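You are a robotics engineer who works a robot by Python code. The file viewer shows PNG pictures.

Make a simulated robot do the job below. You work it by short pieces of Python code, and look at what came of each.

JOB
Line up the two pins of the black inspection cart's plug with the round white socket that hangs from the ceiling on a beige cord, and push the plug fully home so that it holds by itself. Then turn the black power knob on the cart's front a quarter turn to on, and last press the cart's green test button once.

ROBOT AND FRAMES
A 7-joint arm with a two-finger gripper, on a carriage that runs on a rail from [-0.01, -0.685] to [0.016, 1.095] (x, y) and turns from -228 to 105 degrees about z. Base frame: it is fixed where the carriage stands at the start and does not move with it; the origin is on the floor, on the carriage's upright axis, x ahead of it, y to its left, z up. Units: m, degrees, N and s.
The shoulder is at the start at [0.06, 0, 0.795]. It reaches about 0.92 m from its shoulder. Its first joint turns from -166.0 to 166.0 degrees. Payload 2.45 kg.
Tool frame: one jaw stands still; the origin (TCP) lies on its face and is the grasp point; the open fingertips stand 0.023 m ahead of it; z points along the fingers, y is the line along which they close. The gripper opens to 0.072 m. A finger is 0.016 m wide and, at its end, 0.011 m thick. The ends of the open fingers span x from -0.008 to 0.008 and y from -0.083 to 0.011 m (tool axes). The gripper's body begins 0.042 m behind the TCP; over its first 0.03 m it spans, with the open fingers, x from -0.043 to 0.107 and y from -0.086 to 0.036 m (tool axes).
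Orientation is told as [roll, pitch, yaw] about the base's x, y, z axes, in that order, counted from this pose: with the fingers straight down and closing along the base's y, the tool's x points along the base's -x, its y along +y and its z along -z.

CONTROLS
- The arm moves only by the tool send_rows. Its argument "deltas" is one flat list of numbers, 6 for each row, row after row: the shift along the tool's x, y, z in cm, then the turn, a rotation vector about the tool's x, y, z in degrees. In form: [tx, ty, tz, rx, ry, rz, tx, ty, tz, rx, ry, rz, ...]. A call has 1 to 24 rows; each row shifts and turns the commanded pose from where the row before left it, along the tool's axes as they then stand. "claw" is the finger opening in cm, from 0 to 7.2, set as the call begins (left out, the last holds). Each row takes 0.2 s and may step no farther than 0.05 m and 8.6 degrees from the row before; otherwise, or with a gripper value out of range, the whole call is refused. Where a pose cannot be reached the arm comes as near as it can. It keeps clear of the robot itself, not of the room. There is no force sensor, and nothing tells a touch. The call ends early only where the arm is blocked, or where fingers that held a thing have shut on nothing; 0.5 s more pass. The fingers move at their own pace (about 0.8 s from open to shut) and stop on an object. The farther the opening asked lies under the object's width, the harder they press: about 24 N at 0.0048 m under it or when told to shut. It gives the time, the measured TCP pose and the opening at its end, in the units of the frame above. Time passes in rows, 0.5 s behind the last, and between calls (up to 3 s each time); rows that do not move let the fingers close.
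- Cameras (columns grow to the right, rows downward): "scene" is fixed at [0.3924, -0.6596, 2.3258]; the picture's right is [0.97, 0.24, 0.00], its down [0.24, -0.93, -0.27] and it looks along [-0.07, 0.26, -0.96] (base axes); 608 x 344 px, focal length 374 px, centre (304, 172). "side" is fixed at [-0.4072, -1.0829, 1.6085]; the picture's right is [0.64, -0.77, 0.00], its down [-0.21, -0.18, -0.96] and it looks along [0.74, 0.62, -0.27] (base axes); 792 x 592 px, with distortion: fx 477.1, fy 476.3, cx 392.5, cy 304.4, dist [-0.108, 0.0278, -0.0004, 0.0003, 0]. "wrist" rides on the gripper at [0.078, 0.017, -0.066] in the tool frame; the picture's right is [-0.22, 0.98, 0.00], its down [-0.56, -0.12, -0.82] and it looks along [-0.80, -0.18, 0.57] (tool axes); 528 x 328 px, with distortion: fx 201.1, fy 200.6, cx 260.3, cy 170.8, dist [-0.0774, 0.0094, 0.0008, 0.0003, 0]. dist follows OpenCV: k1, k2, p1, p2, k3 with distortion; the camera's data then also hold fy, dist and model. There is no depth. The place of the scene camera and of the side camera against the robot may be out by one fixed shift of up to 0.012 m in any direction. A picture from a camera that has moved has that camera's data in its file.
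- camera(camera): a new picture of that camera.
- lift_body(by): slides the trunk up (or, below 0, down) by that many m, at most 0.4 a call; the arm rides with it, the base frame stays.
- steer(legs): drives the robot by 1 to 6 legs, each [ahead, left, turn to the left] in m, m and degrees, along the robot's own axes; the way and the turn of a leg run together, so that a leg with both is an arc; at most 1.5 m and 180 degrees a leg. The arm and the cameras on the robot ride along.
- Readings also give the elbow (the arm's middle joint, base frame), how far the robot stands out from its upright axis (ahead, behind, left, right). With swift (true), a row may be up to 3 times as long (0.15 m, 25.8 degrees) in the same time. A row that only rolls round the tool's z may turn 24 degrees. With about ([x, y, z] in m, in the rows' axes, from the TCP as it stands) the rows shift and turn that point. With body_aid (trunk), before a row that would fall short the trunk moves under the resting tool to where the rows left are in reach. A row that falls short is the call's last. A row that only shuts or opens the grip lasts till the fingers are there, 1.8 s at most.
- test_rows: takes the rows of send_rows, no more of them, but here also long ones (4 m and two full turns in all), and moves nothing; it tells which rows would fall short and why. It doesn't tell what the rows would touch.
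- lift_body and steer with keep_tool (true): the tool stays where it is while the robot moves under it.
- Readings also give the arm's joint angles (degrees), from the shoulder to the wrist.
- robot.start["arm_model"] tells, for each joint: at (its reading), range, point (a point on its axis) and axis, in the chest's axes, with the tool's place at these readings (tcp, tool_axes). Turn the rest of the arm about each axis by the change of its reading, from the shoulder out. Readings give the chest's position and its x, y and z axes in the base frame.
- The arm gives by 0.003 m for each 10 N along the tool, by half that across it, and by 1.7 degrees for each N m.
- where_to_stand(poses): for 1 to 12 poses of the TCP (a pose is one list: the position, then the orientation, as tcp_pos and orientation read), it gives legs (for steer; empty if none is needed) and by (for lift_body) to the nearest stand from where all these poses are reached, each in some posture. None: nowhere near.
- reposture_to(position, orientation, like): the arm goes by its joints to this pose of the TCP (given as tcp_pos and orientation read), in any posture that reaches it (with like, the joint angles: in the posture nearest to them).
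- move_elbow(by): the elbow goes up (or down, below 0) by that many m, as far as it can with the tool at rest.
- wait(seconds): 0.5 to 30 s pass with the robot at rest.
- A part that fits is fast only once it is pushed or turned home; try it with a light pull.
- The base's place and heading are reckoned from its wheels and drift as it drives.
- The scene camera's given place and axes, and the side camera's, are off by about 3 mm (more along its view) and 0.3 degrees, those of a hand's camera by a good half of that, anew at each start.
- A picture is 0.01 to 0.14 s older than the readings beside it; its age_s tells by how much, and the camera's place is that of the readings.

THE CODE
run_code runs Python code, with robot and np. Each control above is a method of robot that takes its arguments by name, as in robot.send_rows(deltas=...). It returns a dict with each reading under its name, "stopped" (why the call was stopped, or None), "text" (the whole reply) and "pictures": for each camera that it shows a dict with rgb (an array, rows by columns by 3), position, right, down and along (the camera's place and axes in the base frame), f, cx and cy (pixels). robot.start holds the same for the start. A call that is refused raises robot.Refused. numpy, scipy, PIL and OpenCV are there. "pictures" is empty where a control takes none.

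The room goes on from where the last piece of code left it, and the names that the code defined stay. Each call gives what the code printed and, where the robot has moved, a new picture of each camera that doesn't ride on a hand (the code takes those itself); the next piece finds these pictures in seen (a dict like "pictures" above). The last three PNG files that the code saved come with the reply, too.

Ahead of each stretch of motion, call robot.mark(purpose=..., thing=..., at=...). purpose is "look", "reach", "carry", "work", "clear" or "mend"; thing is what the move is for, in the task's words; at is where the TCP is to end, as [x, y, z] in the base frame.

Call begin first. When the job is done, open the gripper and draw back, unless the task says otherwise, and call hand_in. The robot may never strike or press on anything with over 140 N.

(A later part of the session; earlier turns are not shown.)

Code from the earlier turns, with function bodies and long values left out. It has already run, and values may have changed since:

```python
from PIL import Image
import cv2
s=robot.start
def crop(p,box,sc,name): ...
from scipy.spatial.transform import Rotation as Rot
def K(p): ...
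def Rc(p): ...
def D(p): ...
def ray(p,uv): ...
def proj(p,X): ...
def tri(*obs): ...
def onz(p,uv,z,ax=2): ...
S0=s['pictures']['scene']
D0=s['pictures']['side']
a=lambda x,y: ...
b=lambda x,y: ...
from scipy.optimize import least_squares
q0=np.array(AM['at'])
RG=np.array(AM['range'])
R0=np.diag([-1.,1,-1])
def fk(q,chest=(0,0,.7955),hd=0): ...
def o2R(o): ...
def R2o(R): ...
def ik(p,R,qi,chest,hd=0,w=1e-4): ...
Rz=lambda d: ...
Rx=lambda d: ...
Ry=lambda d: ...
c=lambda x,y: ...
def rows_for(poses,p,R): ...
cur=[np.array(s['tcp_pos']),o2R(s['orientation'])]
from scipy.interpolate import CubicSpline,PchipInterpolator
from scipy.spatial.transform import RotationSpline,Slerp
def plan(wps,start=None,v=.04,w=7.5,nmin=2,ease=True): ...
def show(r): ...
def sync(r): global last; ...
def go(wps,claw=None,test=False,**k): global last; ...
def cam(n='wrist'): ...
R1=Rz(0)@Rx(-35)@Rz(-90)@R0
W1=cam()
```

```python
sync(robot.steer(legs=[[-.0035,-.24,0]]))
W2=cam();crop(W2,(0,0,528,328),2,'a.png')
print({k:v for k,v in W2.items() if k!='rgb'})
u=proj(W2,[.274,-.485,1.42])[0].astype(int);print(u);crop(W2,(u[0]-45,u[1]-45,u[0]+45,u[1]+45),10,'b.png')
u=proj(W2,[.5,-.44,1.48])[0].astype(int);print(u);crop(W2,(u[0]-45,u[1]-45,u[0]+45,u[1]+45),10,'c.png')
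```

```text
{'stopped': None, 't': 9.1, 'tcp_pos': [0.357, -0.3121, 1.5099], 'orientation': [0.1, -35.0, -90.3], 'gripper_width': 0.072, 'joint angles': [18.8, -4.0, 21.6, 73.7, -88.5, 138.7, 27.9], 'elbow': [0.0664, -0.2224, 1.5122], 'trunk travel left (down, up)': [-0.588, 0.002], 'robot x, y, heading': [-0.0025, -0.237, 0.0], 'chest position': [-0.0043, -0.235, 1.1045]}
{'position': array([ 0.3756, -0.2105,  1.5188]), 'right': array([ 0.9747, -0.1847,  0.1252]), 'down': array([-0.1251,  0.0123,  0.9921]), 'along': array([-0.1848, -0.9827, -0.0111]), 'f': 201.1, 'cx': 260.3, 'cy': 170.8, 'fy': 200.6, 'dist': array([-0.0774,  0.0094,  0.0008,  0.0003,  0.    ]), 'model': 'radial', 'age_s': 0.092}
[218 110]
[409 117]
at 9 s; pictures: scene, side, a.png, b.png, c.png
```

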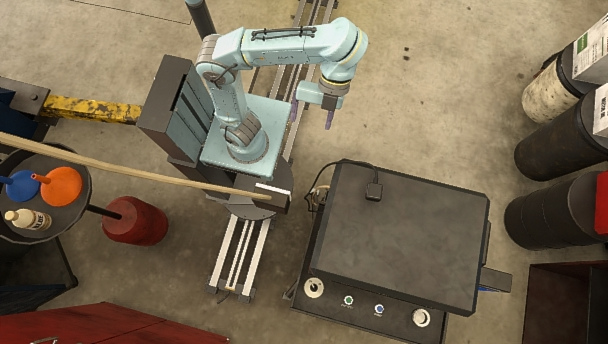

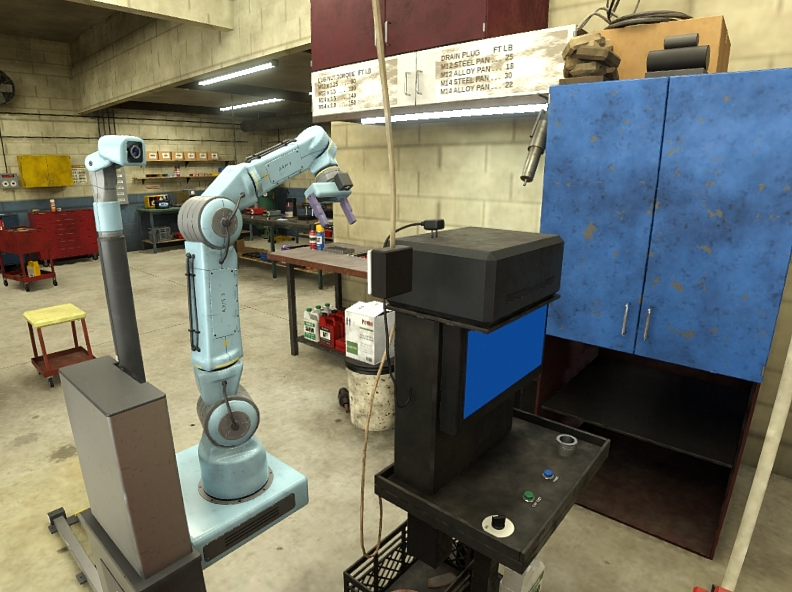

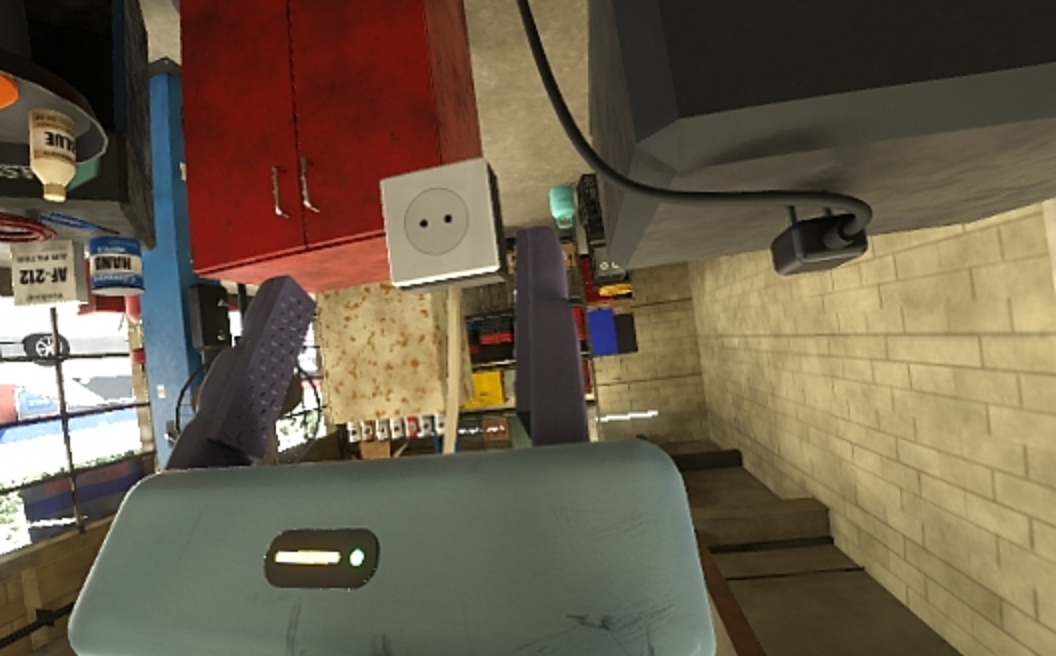

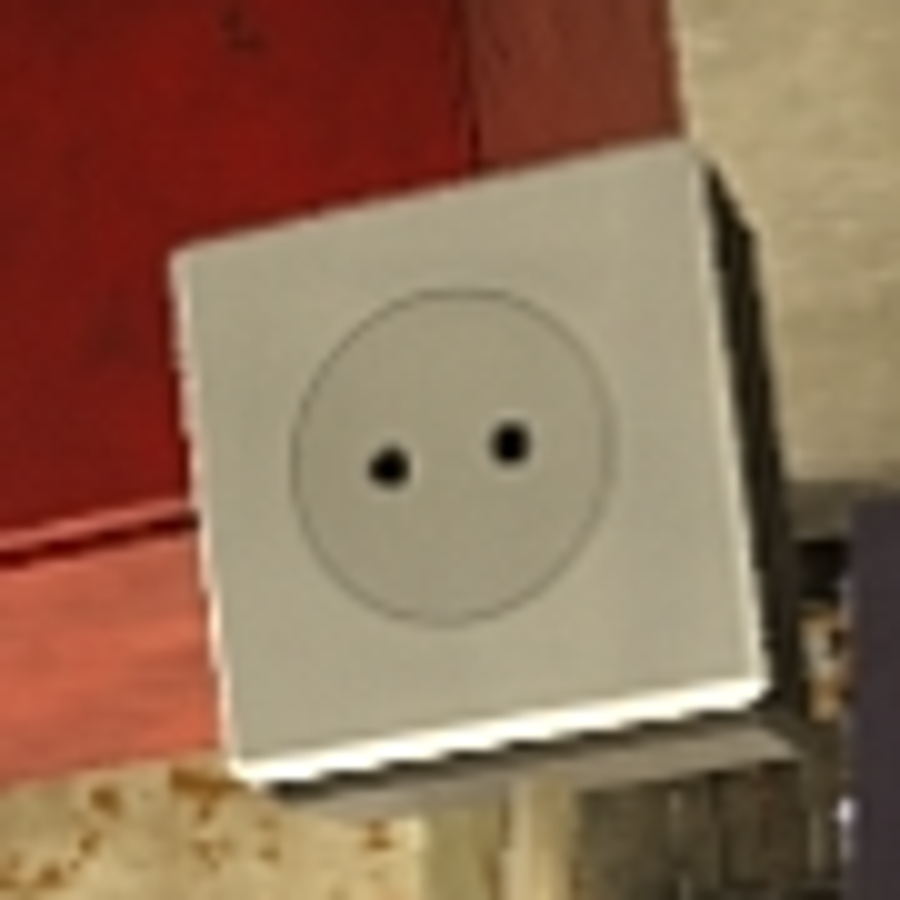

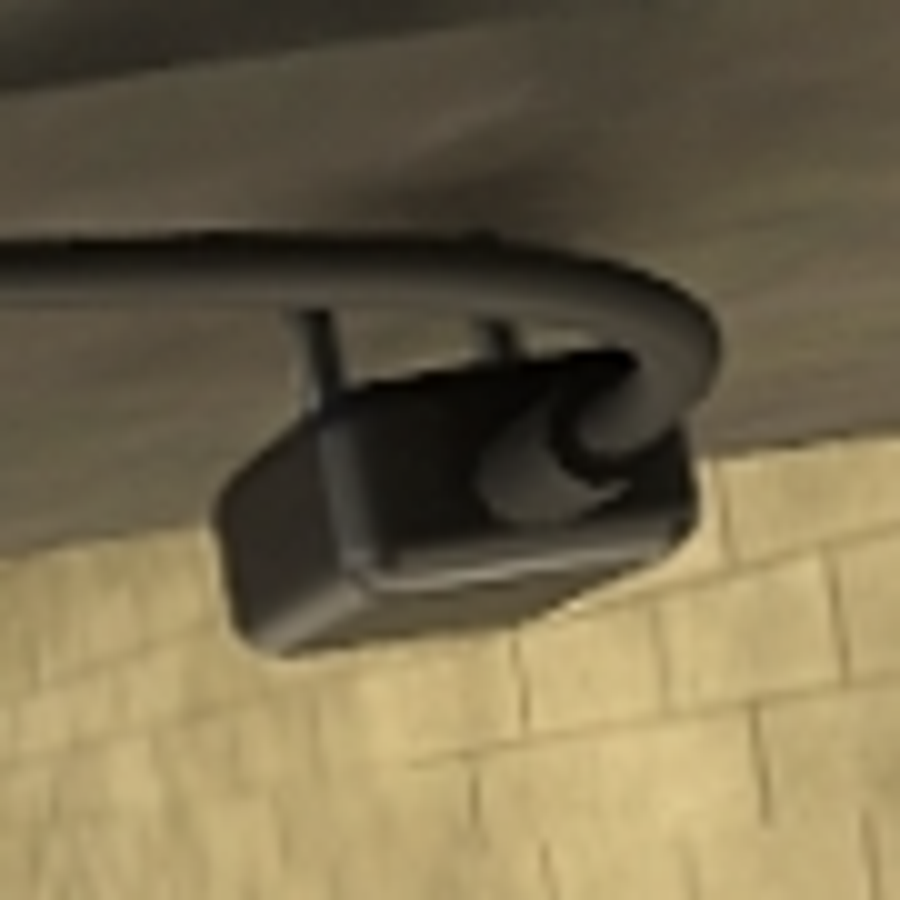

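```python
def camavg(n='wrist',k=6):
    ps=[cam(n) for _ in range(k)];p=dict(ps[-1]);p['rgb']=np.mean([x['rgb'] for x in ps],0).round().astype(np.uint8);return p
W2=camavg();S2=camavg('scene');D2=camavg('side');T2=last
cc=lambda x,y:(364+x/10-.5,72+y/10-.5)
print('pin +x tip',tri((W2,cc(478,235)),(D0,(410+585/22-.5,208+650/22-.5))))
print('relief end',tri((W2,cc(615,430)),(S0,c(505,190)),(D0,(410+250/22-.5,208+345/22-.5))))
R=Rz(5)@Rx(-38)@Rz(-90)@R0
r=go([(np.array([.46,-.33,1.517]),Rz(3)@Rx(-37)@Rz(-90)@R0),(np.array([.52,-.385,1.524]),R)],v=.03)
W3=camavg();T3=last;crop(W3,(0,0,528,328),2,'a.png')
u=proj(W3,[.5,-.44,1.48])[0].astype(int);print(u);crop(W3,(u[0]-60,u[1]-60,u[0]+60,u[1]+60),8,'c.png')
```

```text
pin +x tip (array([ 0.5105, -0.4491,  1.4552]), [0.0014, 0.0014])
relief end (array([ 0.4994, -0.4092,  1.4861]), [0.0028, 0.0034, 0.0032])
{'stopped': None, 't': 11.0, 'tcp_pos': [0.5199, -0.3833, 1.5252], 'orientation': [-0.2, -38.2, -85.1], 'gripper_width': 0.072, 'joint angles': [9.4, 25.6, 13.6, 30.8, -109.2, 148.3, 2.8], 'elbow': [0.2645, -0.2601, 1.4544], 'trunk travel left (down, up)': [-0.588, 0.002], 'robot x, y, heading': [-0.0024, -0.2302, -0.2], 'chest position': [-0.0042, -0.2354, 1.1045]}
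7 rows; err mm [-0.1  1.7  1.2] deg [-0.2128  0.1395 -0.2234]
[233 105]
at 11 s; pictures: scene, side, a.png, c.png
```

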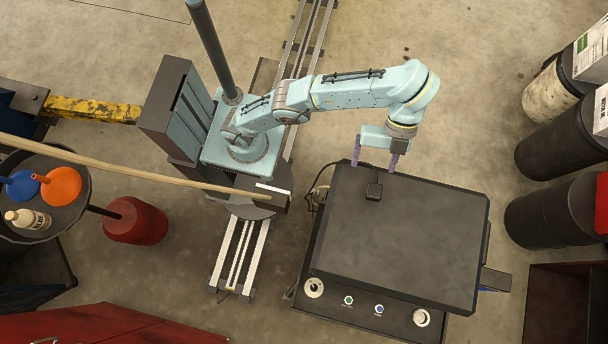

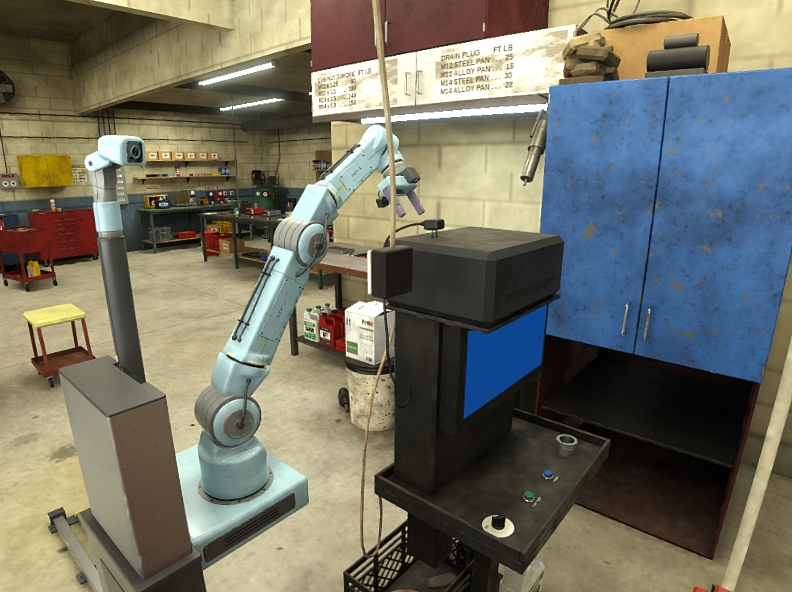

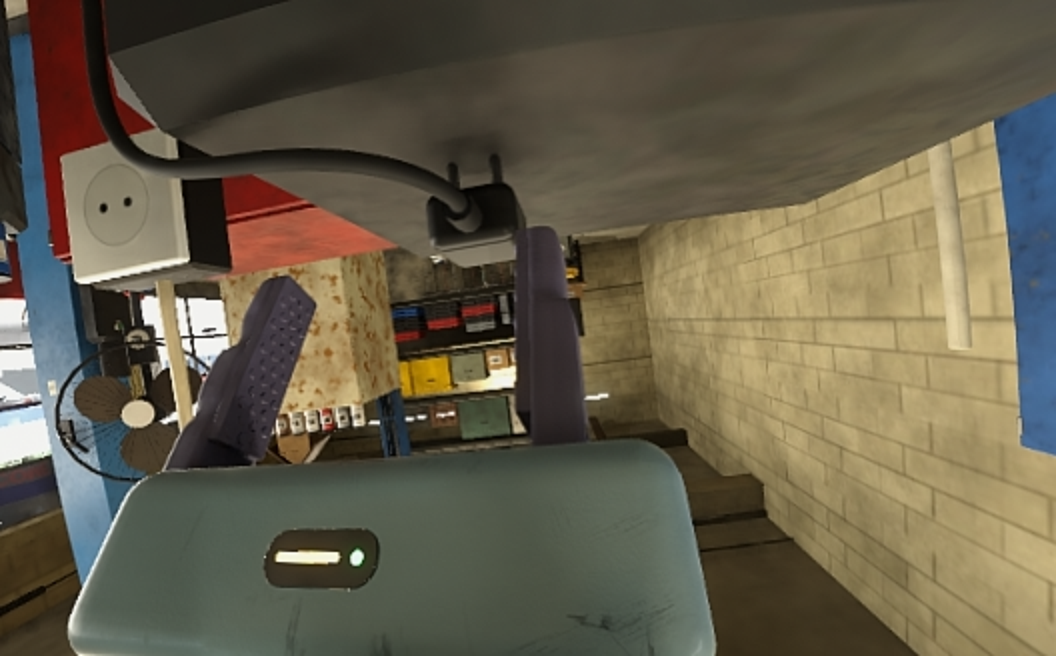

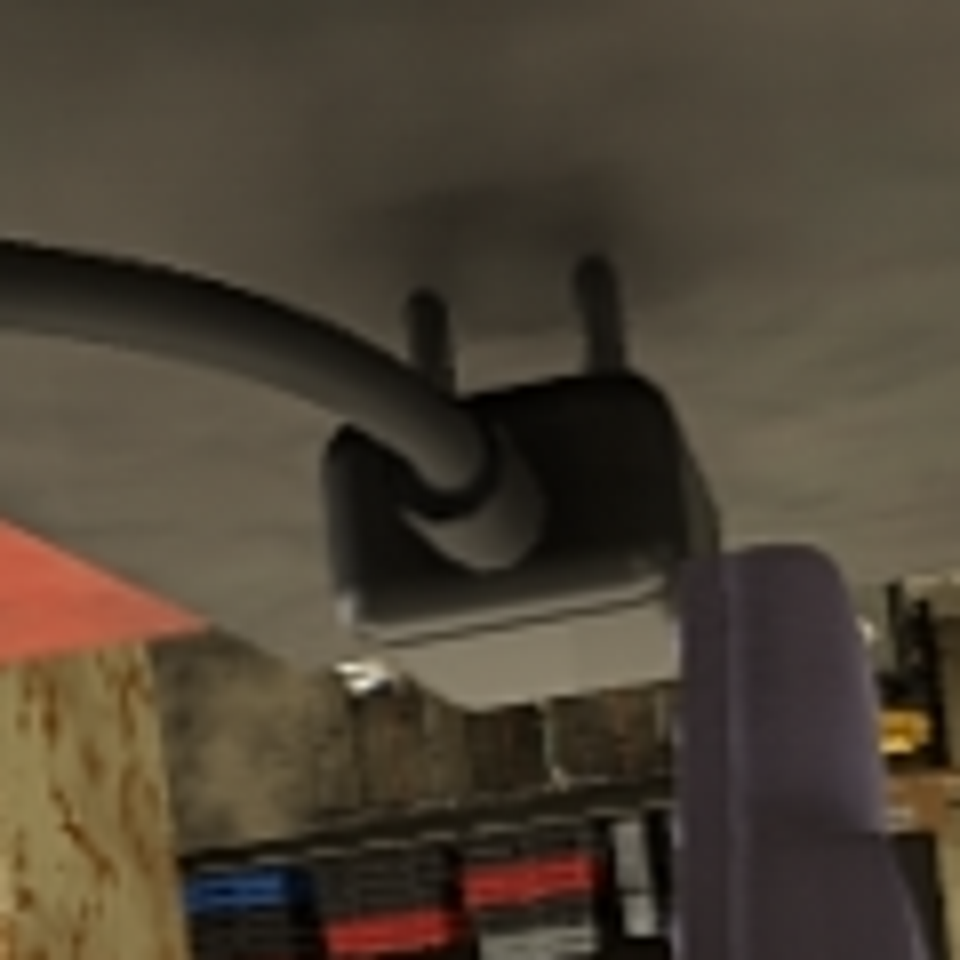

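```python
def blob(p,uv,r=4):
    g=p['rgb'].astype(float).mean(2);u,v=int(round(uv[0])),int(round(uv[1]))
    w=g[v-r:v+r+1,u-r:u+r+1];bg=np.median(np.r_[w[0],w[-1],w[:,0],w[:,-1]]);m=np.clip(bg*.85-w,0,None)
    yy,xx=np.mgrid[v-r:v+r+1,u-r:u+r+1];return np.array([(m*xx).sum(),(m*yy).sum()])/m.sum()
h2=[blob(W2,(211.5,111.3)),blob(W2,(223.6,109))];h3=[blob(W3,(51.3,103.7)),blob(W3,(63,100.5))]
H=[tri((W2,h2[i]),(W3,h3[i])) for i in(0,1)];print(H,H[1][0]-H[0][0])
c3=lambda x,y:(173+x/8-.5,45+y/8-.5)
print('pin +x',tri((W2,cc(480,250)),(W3,c3(594,270))))
# silhouette fit of a rounded box
sil=[(W2,cc(*u)) for u in [(400,378),(470,365),(570,351),(690,470),(696,505),(600,592),(560,612),(450,638),(350,652),(290,657),(224,580),(216,530),(260,453),(290,433)]]+\
    [(W3,c3(*u)) for u in [(500,387),(560,376),(620,372),(660,400),(690,460),(712,510),(322,480),(328,550),(334,600),(420,685),(500,707),(580,695),(660,683)]]
def pose(x): return x[:3],Rz(x[3])
def boxd(o,d,cn,R,h):
    ts=np.linspace(-.05,.05,401)+(cn-o)@d;P=(o+np.outer(ts,d)-cn)@R
    q=np.abs(P)-h;return (np.linalg.norm(np.clip(q,0,None),axis=1)+np.minimum(q.max(1),0)).min()
def linedist(o,d,p,e): n=np.cross(d,e);return (p-o)@n/np.linalg.norm(n)
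def f(x):
    cn,R=pose(x);h=x[4:7];rr=x[7];res=[boxd(*ray(p,u),cn,R,h-rr)-rr for p,u in sil]
    pin=lambda sg,z:cn+R@np.array([sg*.0095,x[8],z])
    for p,u,sg in[(W2,cc(318,350),-1),(W2,cc(500,340),1),(W3,c3(432,350),-1),(W3,c3(604,340),1)]: res.append(linedist(*ray(p,u),pin(sg,0),R[:,2]))
    for p,u,sg in[(W2,cc(480,250),1),(W3,c3(426,304),-1),(W3,c3(594,271),1)]: res+=list((proj(p,pin(sg,-x[9]))[0]-u)*.0009)
    return np.array(res)*1000
r_=least_squares(f,[.5,-.44,1.487,5,.018,.02,.012,.004,0,.03],x_scale=[.001]*3+[1]+[.001]*6,diff_step=None)
print(r_.x,r_.fun.round(1));XP=r_.x
```

```text
[(array([ 0.2619, -0.4871,  1.4194]), [0.0005, 0.0005]), (array([ 0.2808, -0.4875,  1.4193]), [0.0005, 0.0005])] [ 0.0189 -0.0004 -0.0001]
pin +x (array([ 0.512 , -0.4523,  1.4546]), [0.0, 0.0])
[ 0.5024 -0.4524  1.4841  4.7092  0.0168  0.0226  0.0123  0.0048 -0.0002
  0.0293] [ 0.4  0.6  0.5  0.   0.1 -0.9 -0.2 -0.3 -0.3 -0.7 -0.2 -0.2  0.   0.
 -0.5 -0.6 -0.6  0.5 -0.3 -0.3 -0.1  0.2  0.3  0.9  0.4  0.6  0.7  0.3
  0.3  0.1  0.2  0.2  0.  -0.1  0.2 -0.2 -0.2]
at 11 s; pictures: none, as the robot has not moved
```

```python
import itertools
def boxsegs(cn,R,h):
    C=[np.array(x) for x in itertools.product((-1,1),repeat=3)]
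    return [(cn+R@(i*h),cn+R@(j*h)) for i,j in itertools.combinations(C,2) if np.abs(i-j).sum()==2]
def over(p,segs,ctr,half,sc,gam=.7):
    u=(proj(p,ctr)[0] if len(ctr)==3 else np.array(ctr)).astype(int);box=(u[0]-half,u[1]-half,u[0]+half,u[1]+half)
    im=Image.fromarray(p['rgb']).crop(box).resize((2*half*sc,)*2,Image.BICUBIC);im=(255*(np.array(im)/255.)**gam).astype(np.uint8).copy()
    for A,B in segs:
        q=((proj(p,np.linspace(A,B,6))-box[:2]+.5)*sc).round().astype(np.int32);cv2.polylines(im,[q],False,(0,255,0),1)
    return im
cn,R=pose(XP);sg=boxsegs(cn,R,XP[4:7])+[(cn+R@[k*.0095,0,-.012],cn+R@[k*.0095,0,-.0313]) for k in(-1,1)]
Rt=o2R(T3['orientation']);pt=np.array(T3['tcp_pos'])
fg=boxsegs(pt+Rt@[0,.0055,0],Rt,np.array([.008,.0055,.023]))+boxsegs(pt+Rt@[0,-.0775,0],Rt,np.array([.008,.0055,.023]))
S3=camavg('scene');D3=camavg('side')
Image.fromarray(np.vstack([np.hstack([over(W2,sg,cn,40,8),over(W3,sg+fg,cn,40,8)]),np.hstack([over(S3,sg+fg,cn+[0,.03,0],40,8),over(D3,sg+fg,cn+[0,.03,0],40,8)])])).save('a.png')
```

```text
at 11 s; pictures: a.png
```

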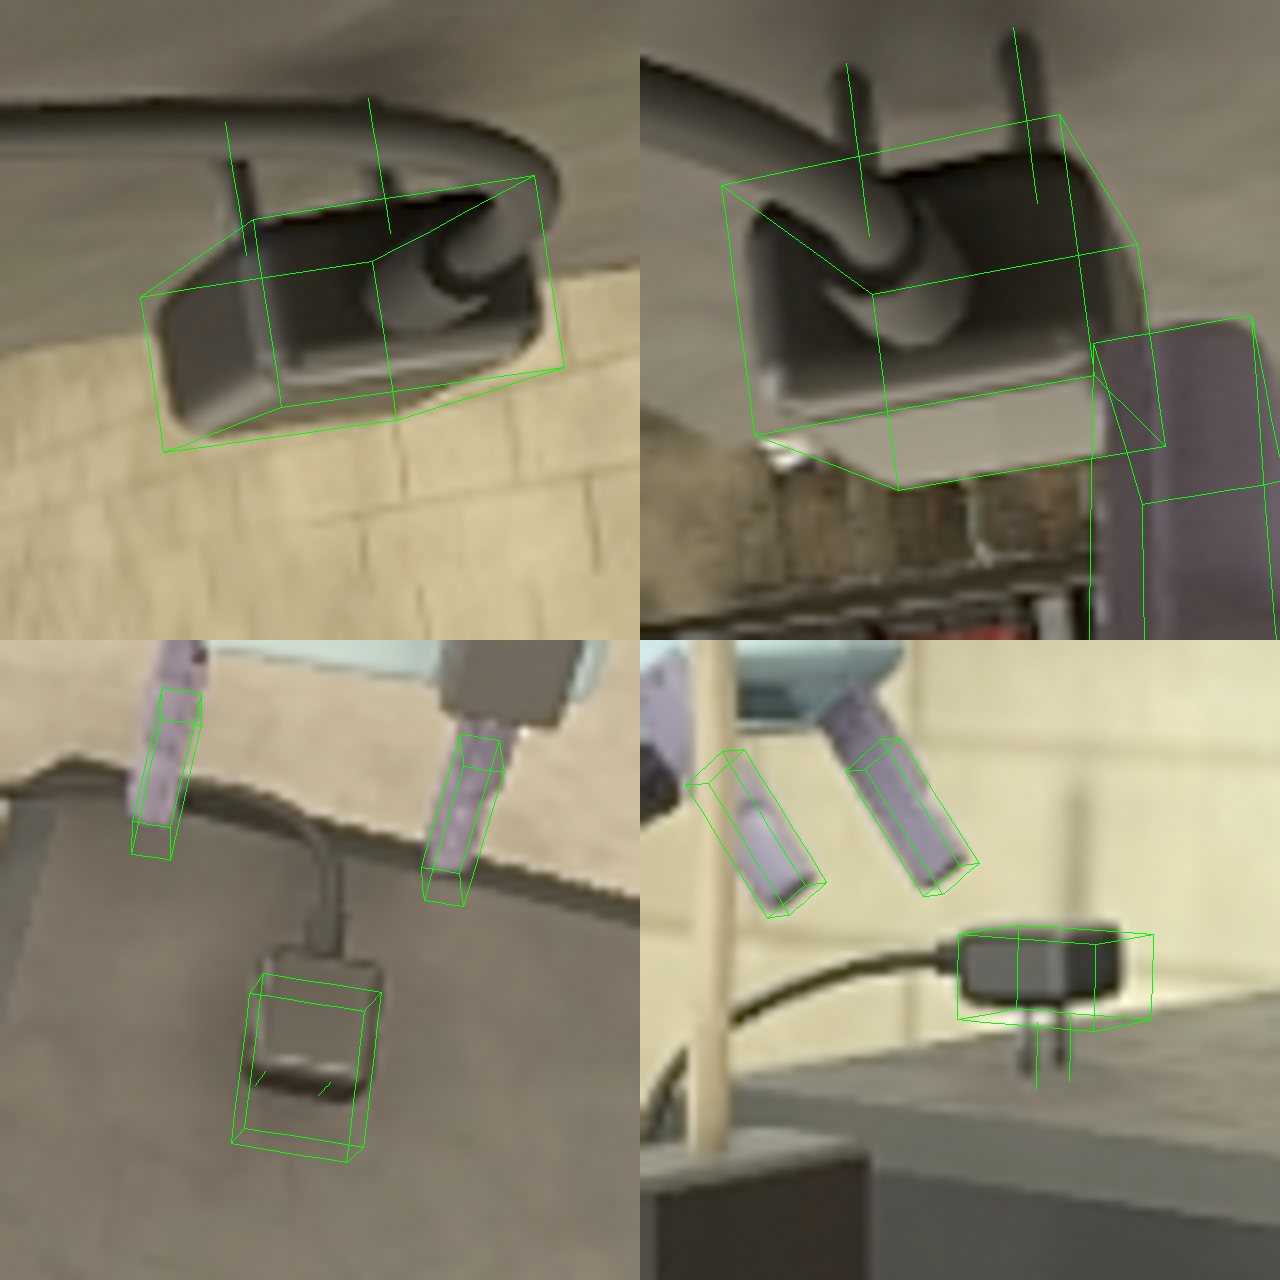

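```python
Rp=Rz(4.8);Rg=Rp@Rx(-35)@Rz(-90)@R0
pc=np.array([.5022,-.4495,1.4855])
pg=pc+Rp@np.array([.017+.003,.008,.014])
robot.mark(purpose='reach',thing="the cart's plug",at=pg.tolist())
r=go([(pg+Rp@np.array([.001,.012,.012]),Rg),(pg,Rg)],v=.016)
W4=camavg();T4=last;S4=camavg('scene');D4=camavg('side')
def plugsegs(cn,R,h=np.array([.017,.02,.0115])): return boxsegs(cn,R,h)+[(cn+R@[k*.0095,0,-h[2]],cn+R@[k*.0095,0,-h[2]-.019]) for k in(-1,1)]
sg=plugsegs(pc,Rp)
Image.fromarray(np.vstack([np.hstack([over(W4,sg,pc,80,4),over(W4,[],pc,80,4)]),np.hstack([over(S4,[],pc,32,10),over(D4,[],pc,32,10)])])).save('a.png')
```

```text
{'stopped': None, 't': 12.3, 'tcp_pos': [0.5199, -0.4404, 1.5022], 'orientation': [-0.1, -35.2, -85.1], 'gripper_width': 0.072, 'joint angles': [20.9, 25.2, 20.8, 36.2, -98.2, 137.3, 11.0], 'elbow': [0.2521, -0.3012, 1.4562], 'trunk travel left (down, up)': [-0.588, 0.002], 'robot x, y, heading': [-0.0025, -0.2302, -0.2], 'chest position': [-0.0041, -0.2355, 1.1045]}
5 rows; err mm [-1.5604 -0.5455  2.7   ] deg [-0.2062  0.0646  0.0425]
at 12 s; pictures: scene, side, a.png
```

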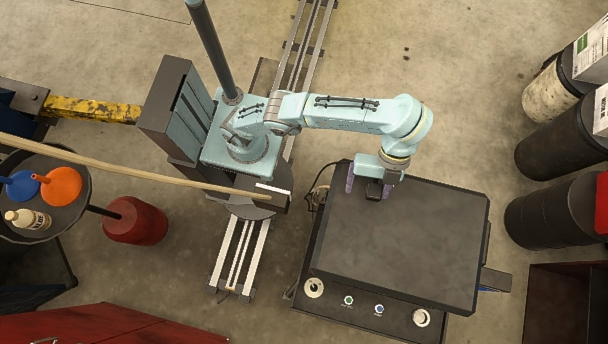

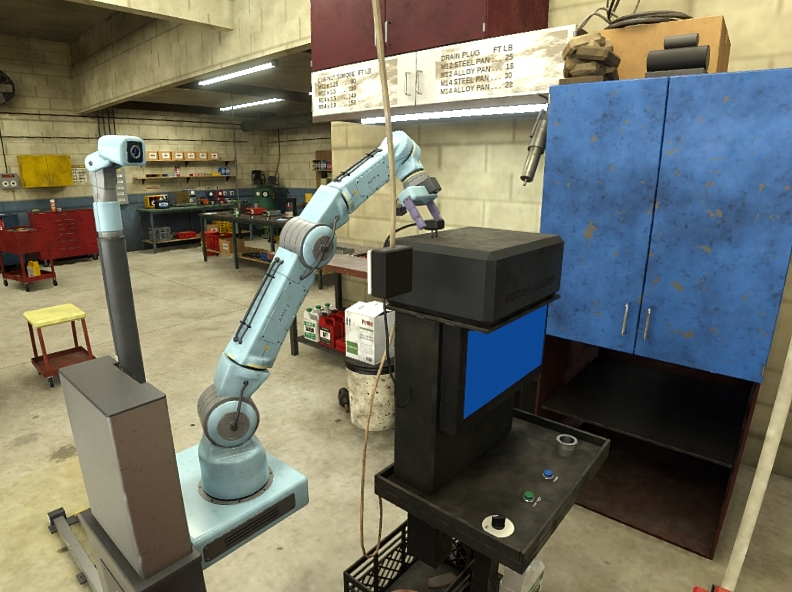

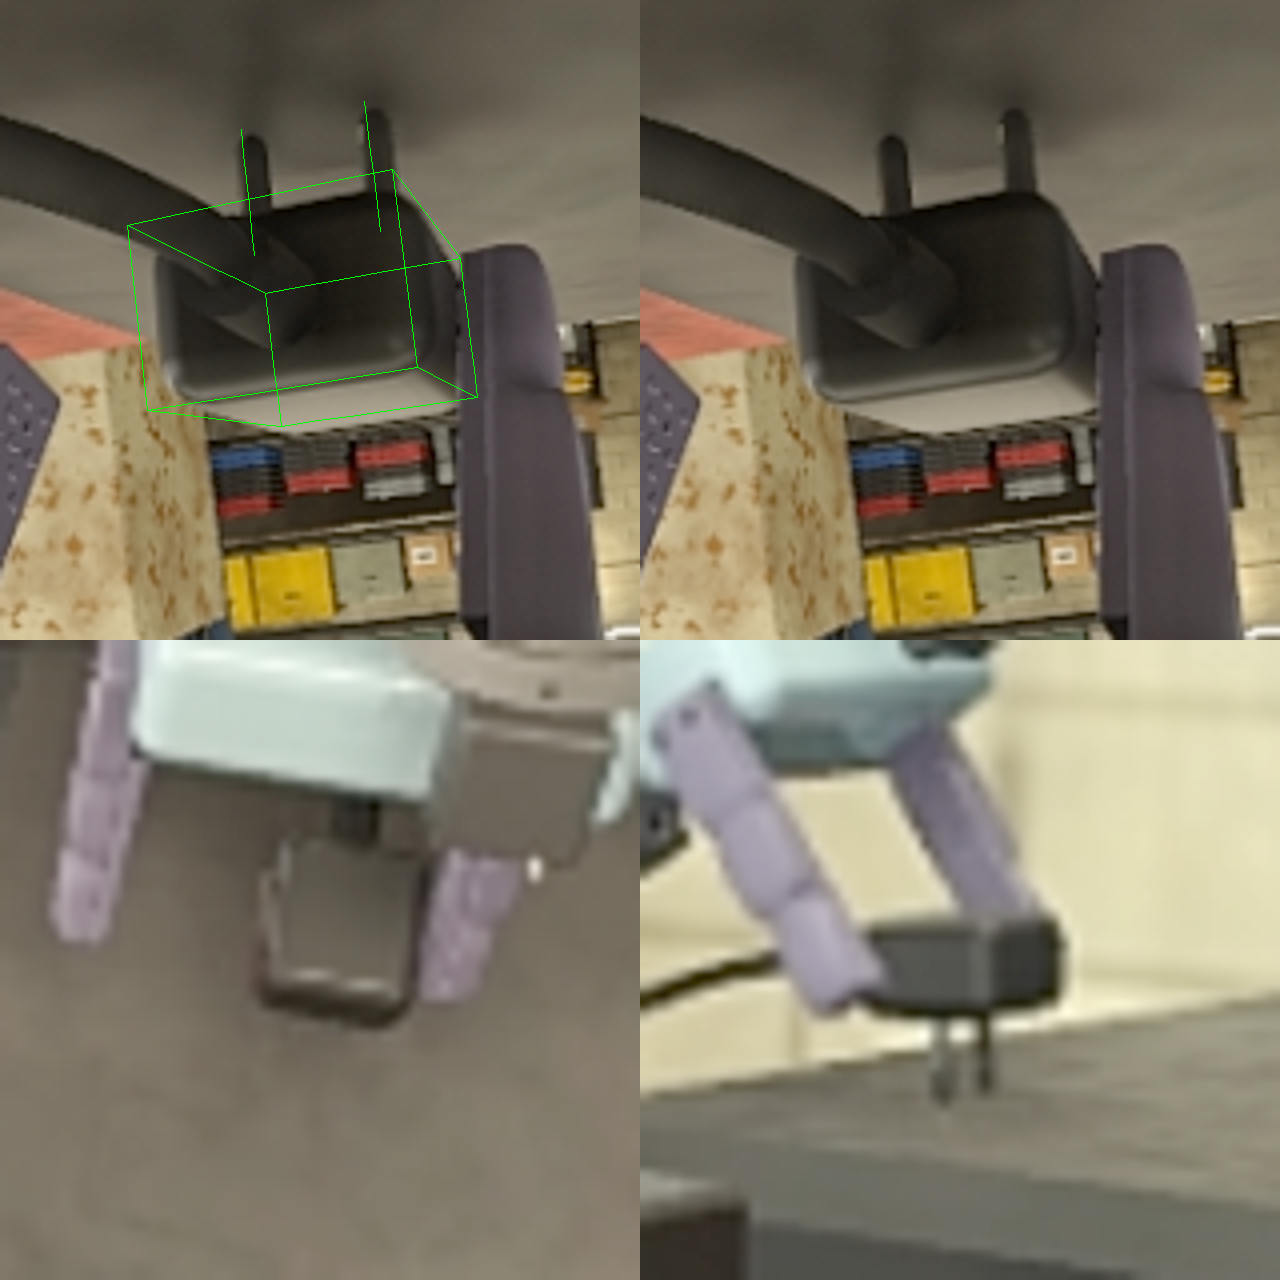

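```python
def raw(poses,claw=None):
    global last
    r=robot.send_rows(deltas=rows_for(poses,*cur),**({} if claw is None else {'claw':claw}));last=r;show(r)
    cur[0],cur[1]=np.array(poses[-1][0]),poses[-1][1]
    print('err mm',(np.array(r['tcp_pos'])-cur[0])*1000,'deg',Rot.from_matrix(o2R(r['orientation'])@cur[1].T).as_rotvec(degrees=True))
    if r['stopped']: print(r['text'])
    return r
p=cur[0]+[-.0005,0,-.002]
r=raw([(p,Rg)]*4,claw=0)
W5=camavg();T5=last;S5=camavg('scene');D5=camavg('side')
Image.fromarray(np.vstack([np.hstack([over(W4,[],(225,130),80,4),over(W5,[],(225,130),80,4)]),np.hstack([over(S5,[],pc,32,10),over(D5,[],pc,32,10)])])).save('a.png')
```

```text
{'stopped': None, 't': 13.3, 'tcp_pos': [0.5207, -0.4408, 1.4979], 'orientation': [-0.1, -35.2, -85.1], 'gripper_width': 0.0352, 'joint angles': [21.8, 24.5, 21.8, 38.4, -97.1, 135.7, 13.2], 'elbow': [0.248, -0.2968, 1.4607], 'trunk travel left (down, up)': [-0.588, 0.002], 'robot x, y, heading': [-0.0025, -0.2302, -0.2], 'chest position': [-0.004, -0.2355, 1.1045]}
err mm [-0.2604 -0.9455  0.4   ] deg [-0.2062  0.0646  0.0425]
at 13 s; pictures: scene, side, a.png
```

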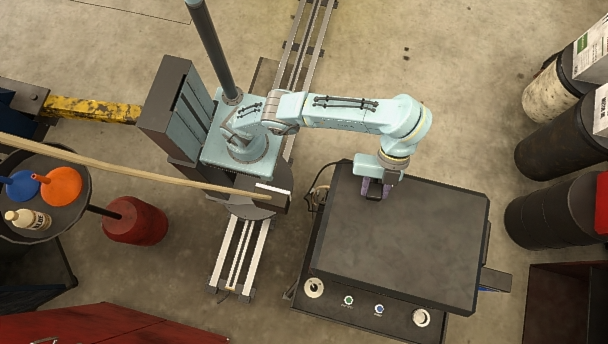

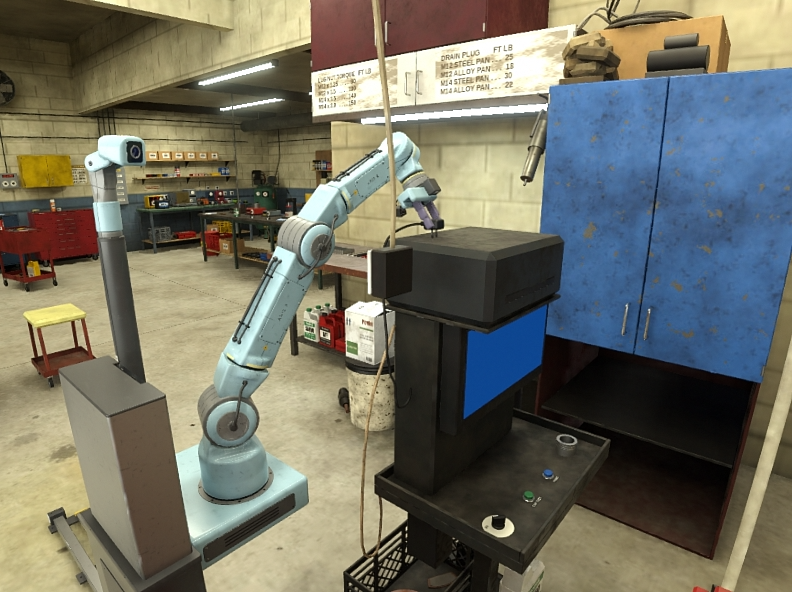

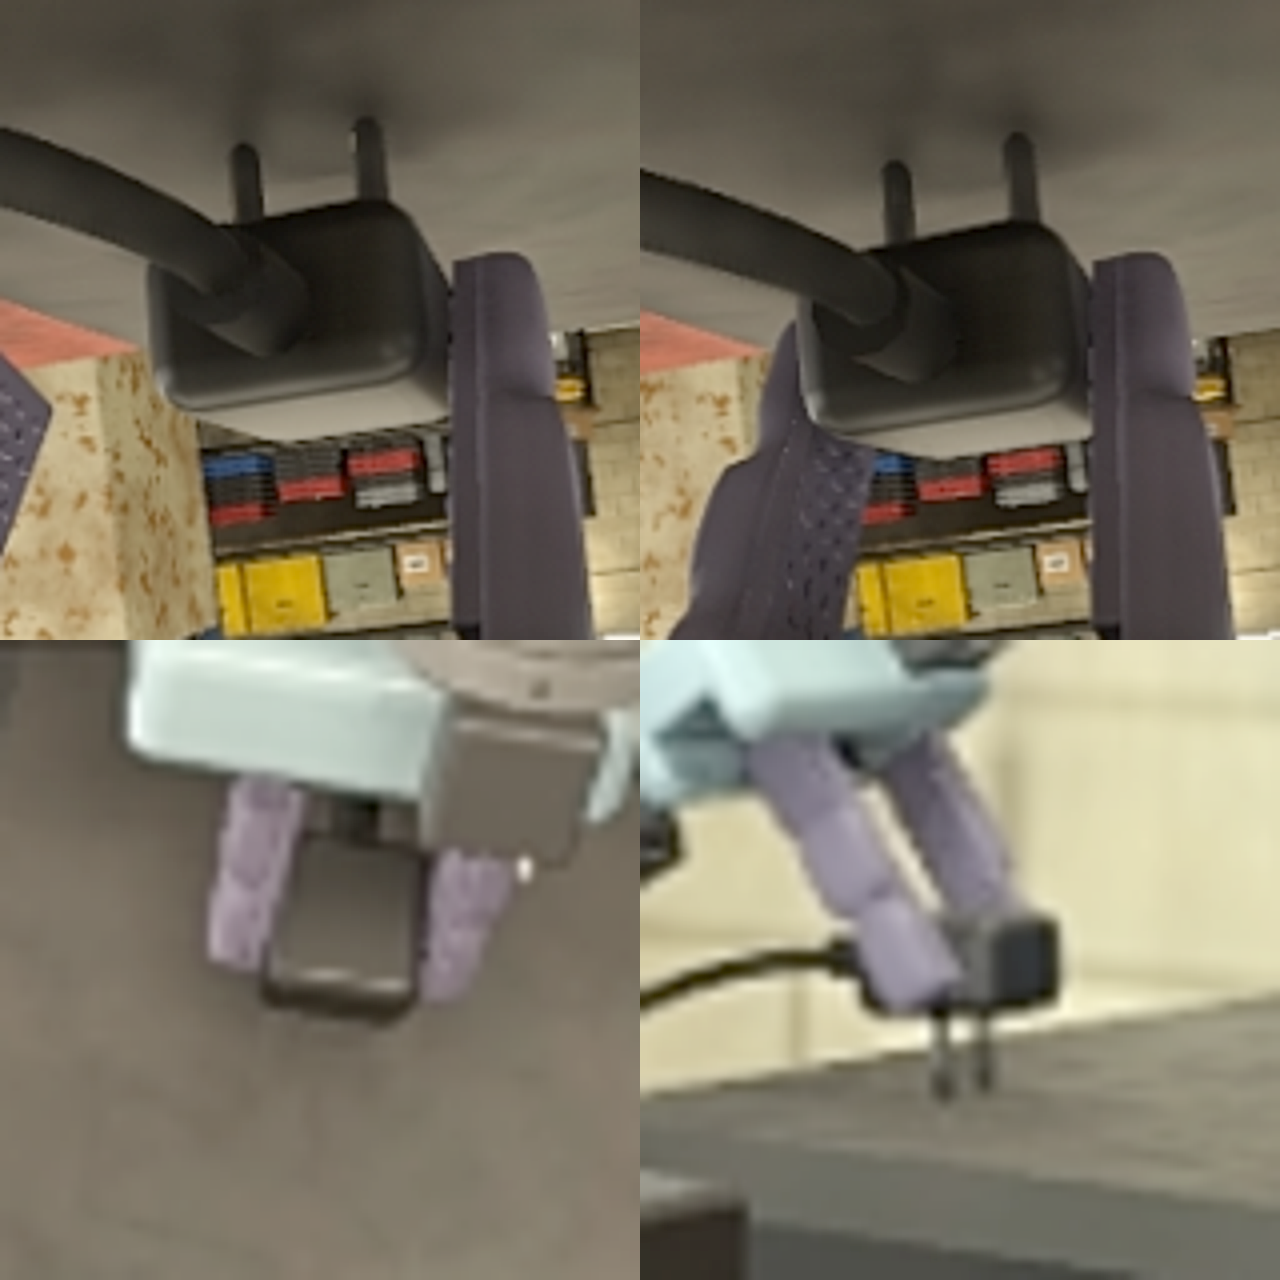

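```python
RL=lambda th,yw=0:Rz(yw)@Rx(-th)@Rz(-90)@R0
q=np.array(last['joint angles'])
for z in(.95,.9,.85):
    ch=(-.004,-.2355,z);qq=q
    for p,R in[([.32,-.39,1.46],RL(88)),([.289,-.41,1.411],RL(125)),([.289,-.463,1.411],RL(125))]:
        qq,e,ea=ik(np.array(p),R,qq,ch);print(z,qq.round(0),round(e,4))
robot.mark(purpose='carry',thing="the cart's plug",at=[.289,-.43,1.411])
p0=cur[0].copy()
r=go([(p0+[-.004,.004,.016],RL(36,4.8)),(np.array([.44,-.405,1.522]),RL(52,3)),(np.array([.365,-.39,1.50]),RL(72,1)),(np.array([.32,-.39,1.46]),RL(88))],v=.028,w=6.5)
W6=camavg();crop(W6,(0,0,528,328),2,'a.png');crop(cam('side'),(280,160,480,430),4,'b.png')
```

```text
0.95 [  18.  -12.   17.   88. -120.  110.   41.] 0.0
0.95 [  21.  -18.   10.  122. -158.  107.   74.] 0.0
0.95 [  21.  -16.    2.  121. -159.  100.   82.] 0.0
0.9 [  21.   -9.   20.   76. -121.  111.   31.] 0.0
0.9 [  19.  -19.    9.  113. -154.  101.   69.] 0.0
0.9 [  19.  -17.    0.  112. -155.   93.   78.] 0.0
0.85 [  22.   -4.   24.   60. -126.  115.   19.] 0.0
0.85 [  16.  -18.    6.  104. -152.   95.   64.] 0.0
0.85 [  16.  -16.   -2.  103. -152.   88.   72.] 0.0
{'stopped': None, 't': 16.1, 'tcp_pos': [0.3209, -0.3903, 1.4623], 'orientation': [-1.6, -88.1, -88.2], 'gripper_width': 0.0352, 'joint angles': [30.4, -16.0, 27.5, 117.6, -113.2, 100.8, 71.9], 'elbow': [-0.0044, -0.1794, 1.5039], 'trunk travel left (down, up)': [-0.588, 0.002], 'robot x, y, heading': [-0.0025, -0.2302, -0.2], 'chest position': [-0.004, -0.2354, 1.1043]}
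11 rows; err mm [ 0.9 -0.3  2.3] deg [-0.1008  0.0529  0.2009]
at 16 s; pictures: scene, side, a.png, b.png
```

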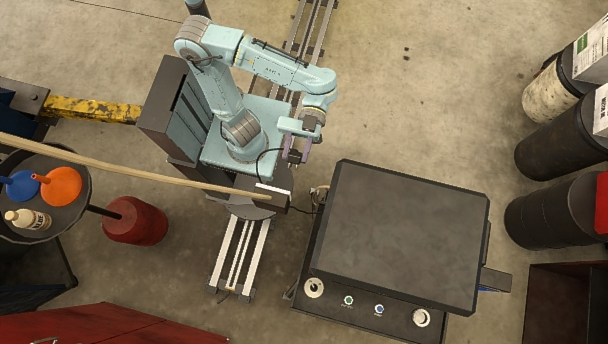

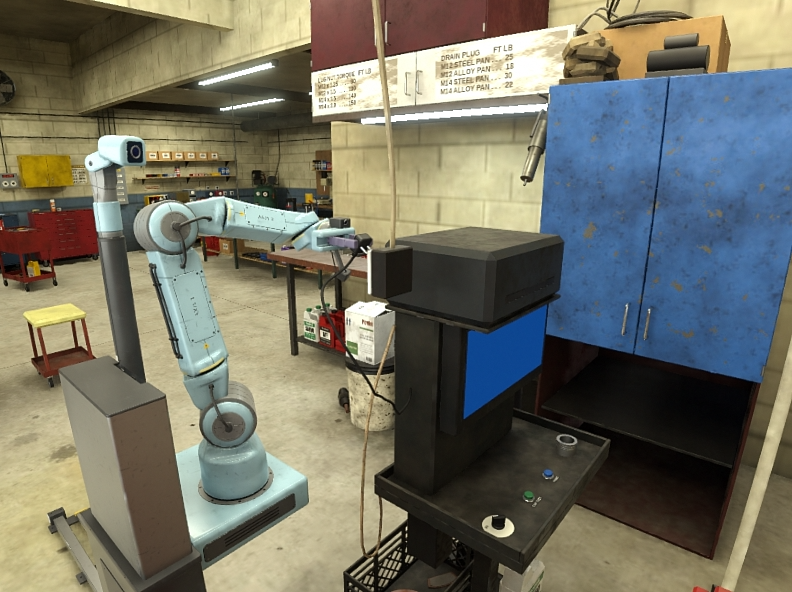

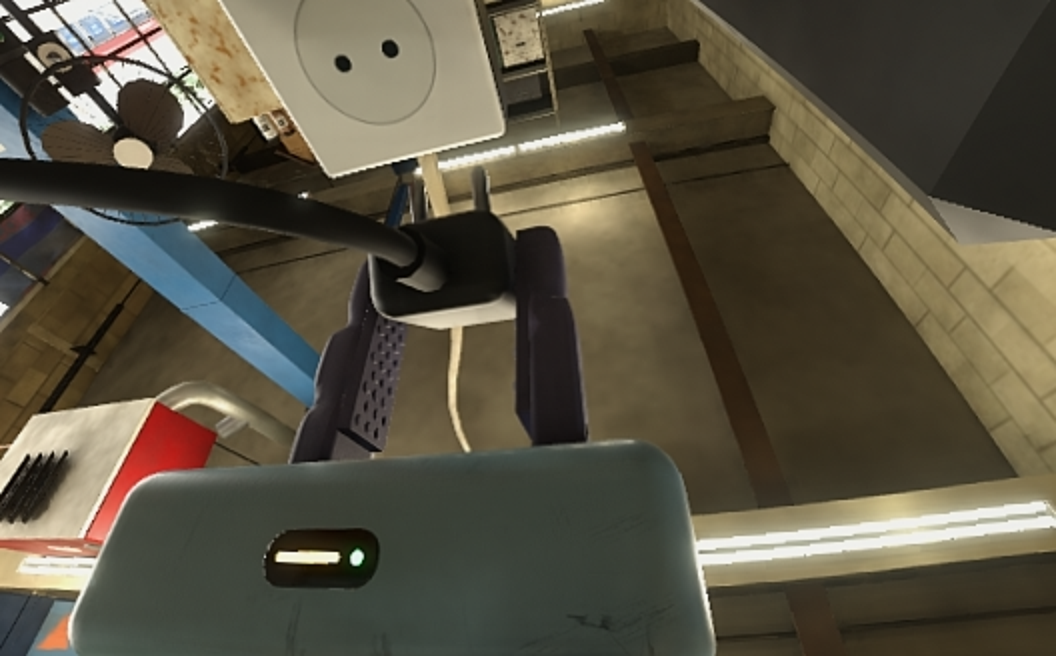

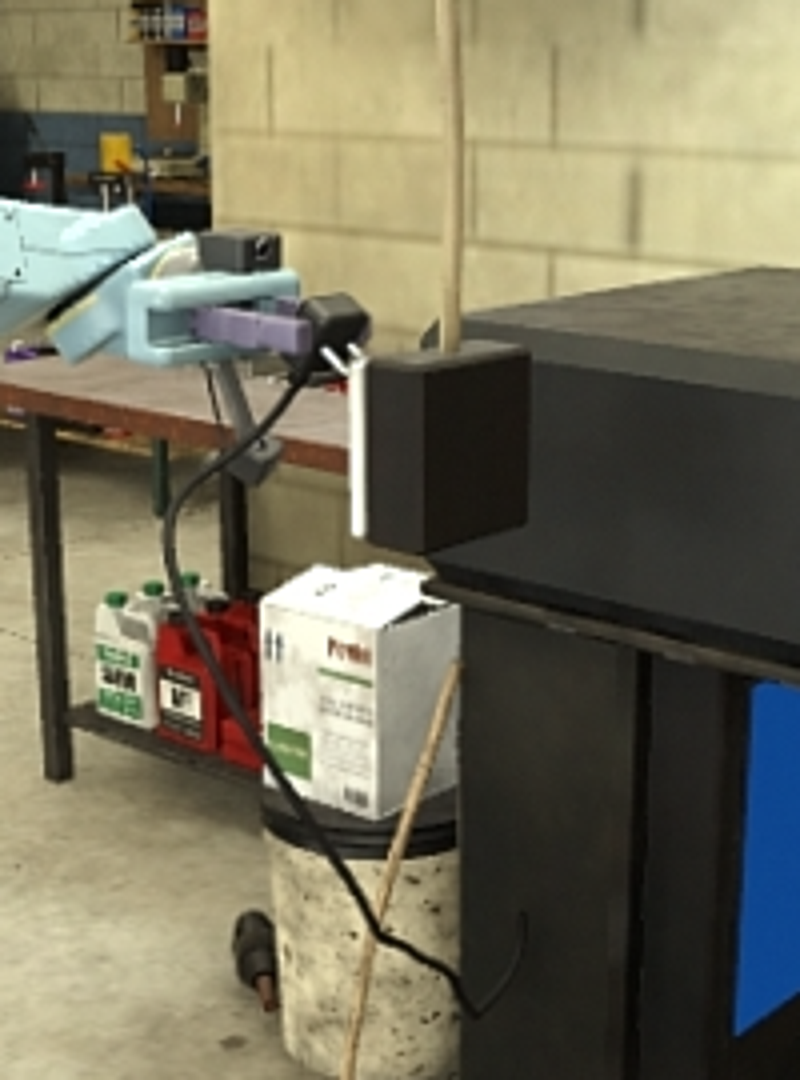

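```python
W6=camavg();T6=last;D6=camavg('side');S6=camavg('scene')
keep=[cur[0].copy(),cur[1].copy()]
r=robot.lift_body(by=-.22,keep_tool=True);show(r);last=r
W6b=camavg();T6b=last
print((np.array(r['tcp_pos'])-keep[0])*1000,Rot.from_matrix(o2R(r['orientation'])@keep[1].T).as_rotvec(degrees=True))
if not r['stopped'] and np.linalg.norm(np.array(r['tcp_pos'])-keep[0])<.006:
    r=go([(np.array([.2894,-.422,1.4104]),RL(125))],v=.02,w=6)
W7=camavg();T7=last;S7=camavg('scene');D7=camavg('side');crop(W7,(0,0,528,328),2,'a.png');crop(D7,(300,220,440,360),7,'b.png');crop(S7,(230,130,320,220),10,'c.png')
```

```text
{'stopped': None, 't': 20.0, 'tcp_pos': [0.321, -0.3898, 1.4627], 'orientation': [0.6, -88.0, -90.8], 'gripper_width': 0.0352, 'joint angles': [39.9, -8.6, 35.5, 70.8, -116.2, 108.0, 29.3], 'elbow': [0.0472, -0.1989, 1.2893], 'trunk travel left (down, up)': [-0.368, 0.222], 'robot x, y, heading': [-0.0025, -0.2302, -0.2], 'chest position': [-0.0039, -0.2361, 0.8845]}
[1.  0.2 2.7] [-0.0001 -0.0209 -0.2004]
{'stopped': None, 't': 21.9, 'tcp_pos': [0.2885, -0.4214, 1.4116], 'orientation': [-179.9, -55.1, 89.6], 'gripper_width': 0.0352, 'joint angles': [40.7, -19.9, 20.6, 110.3, -145.9, 87.4, 78.3], 'elbow': [-0.0134, -0.1567, 1.2807], 'trunk travel left (down, up)': [-0.368, 0.222], 'robot x, y, heading': [-0.0025, -0.2302, -0.2], 'chest position': [-0.0038, -0.236, 0.8846]}
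7 rows; err mm [-0.9  0.6  1.2] deg [ 0.1002  0.0569 -0.318 ]
at 22 s; pictures: scene, side, a.png, b.png, c.png
```

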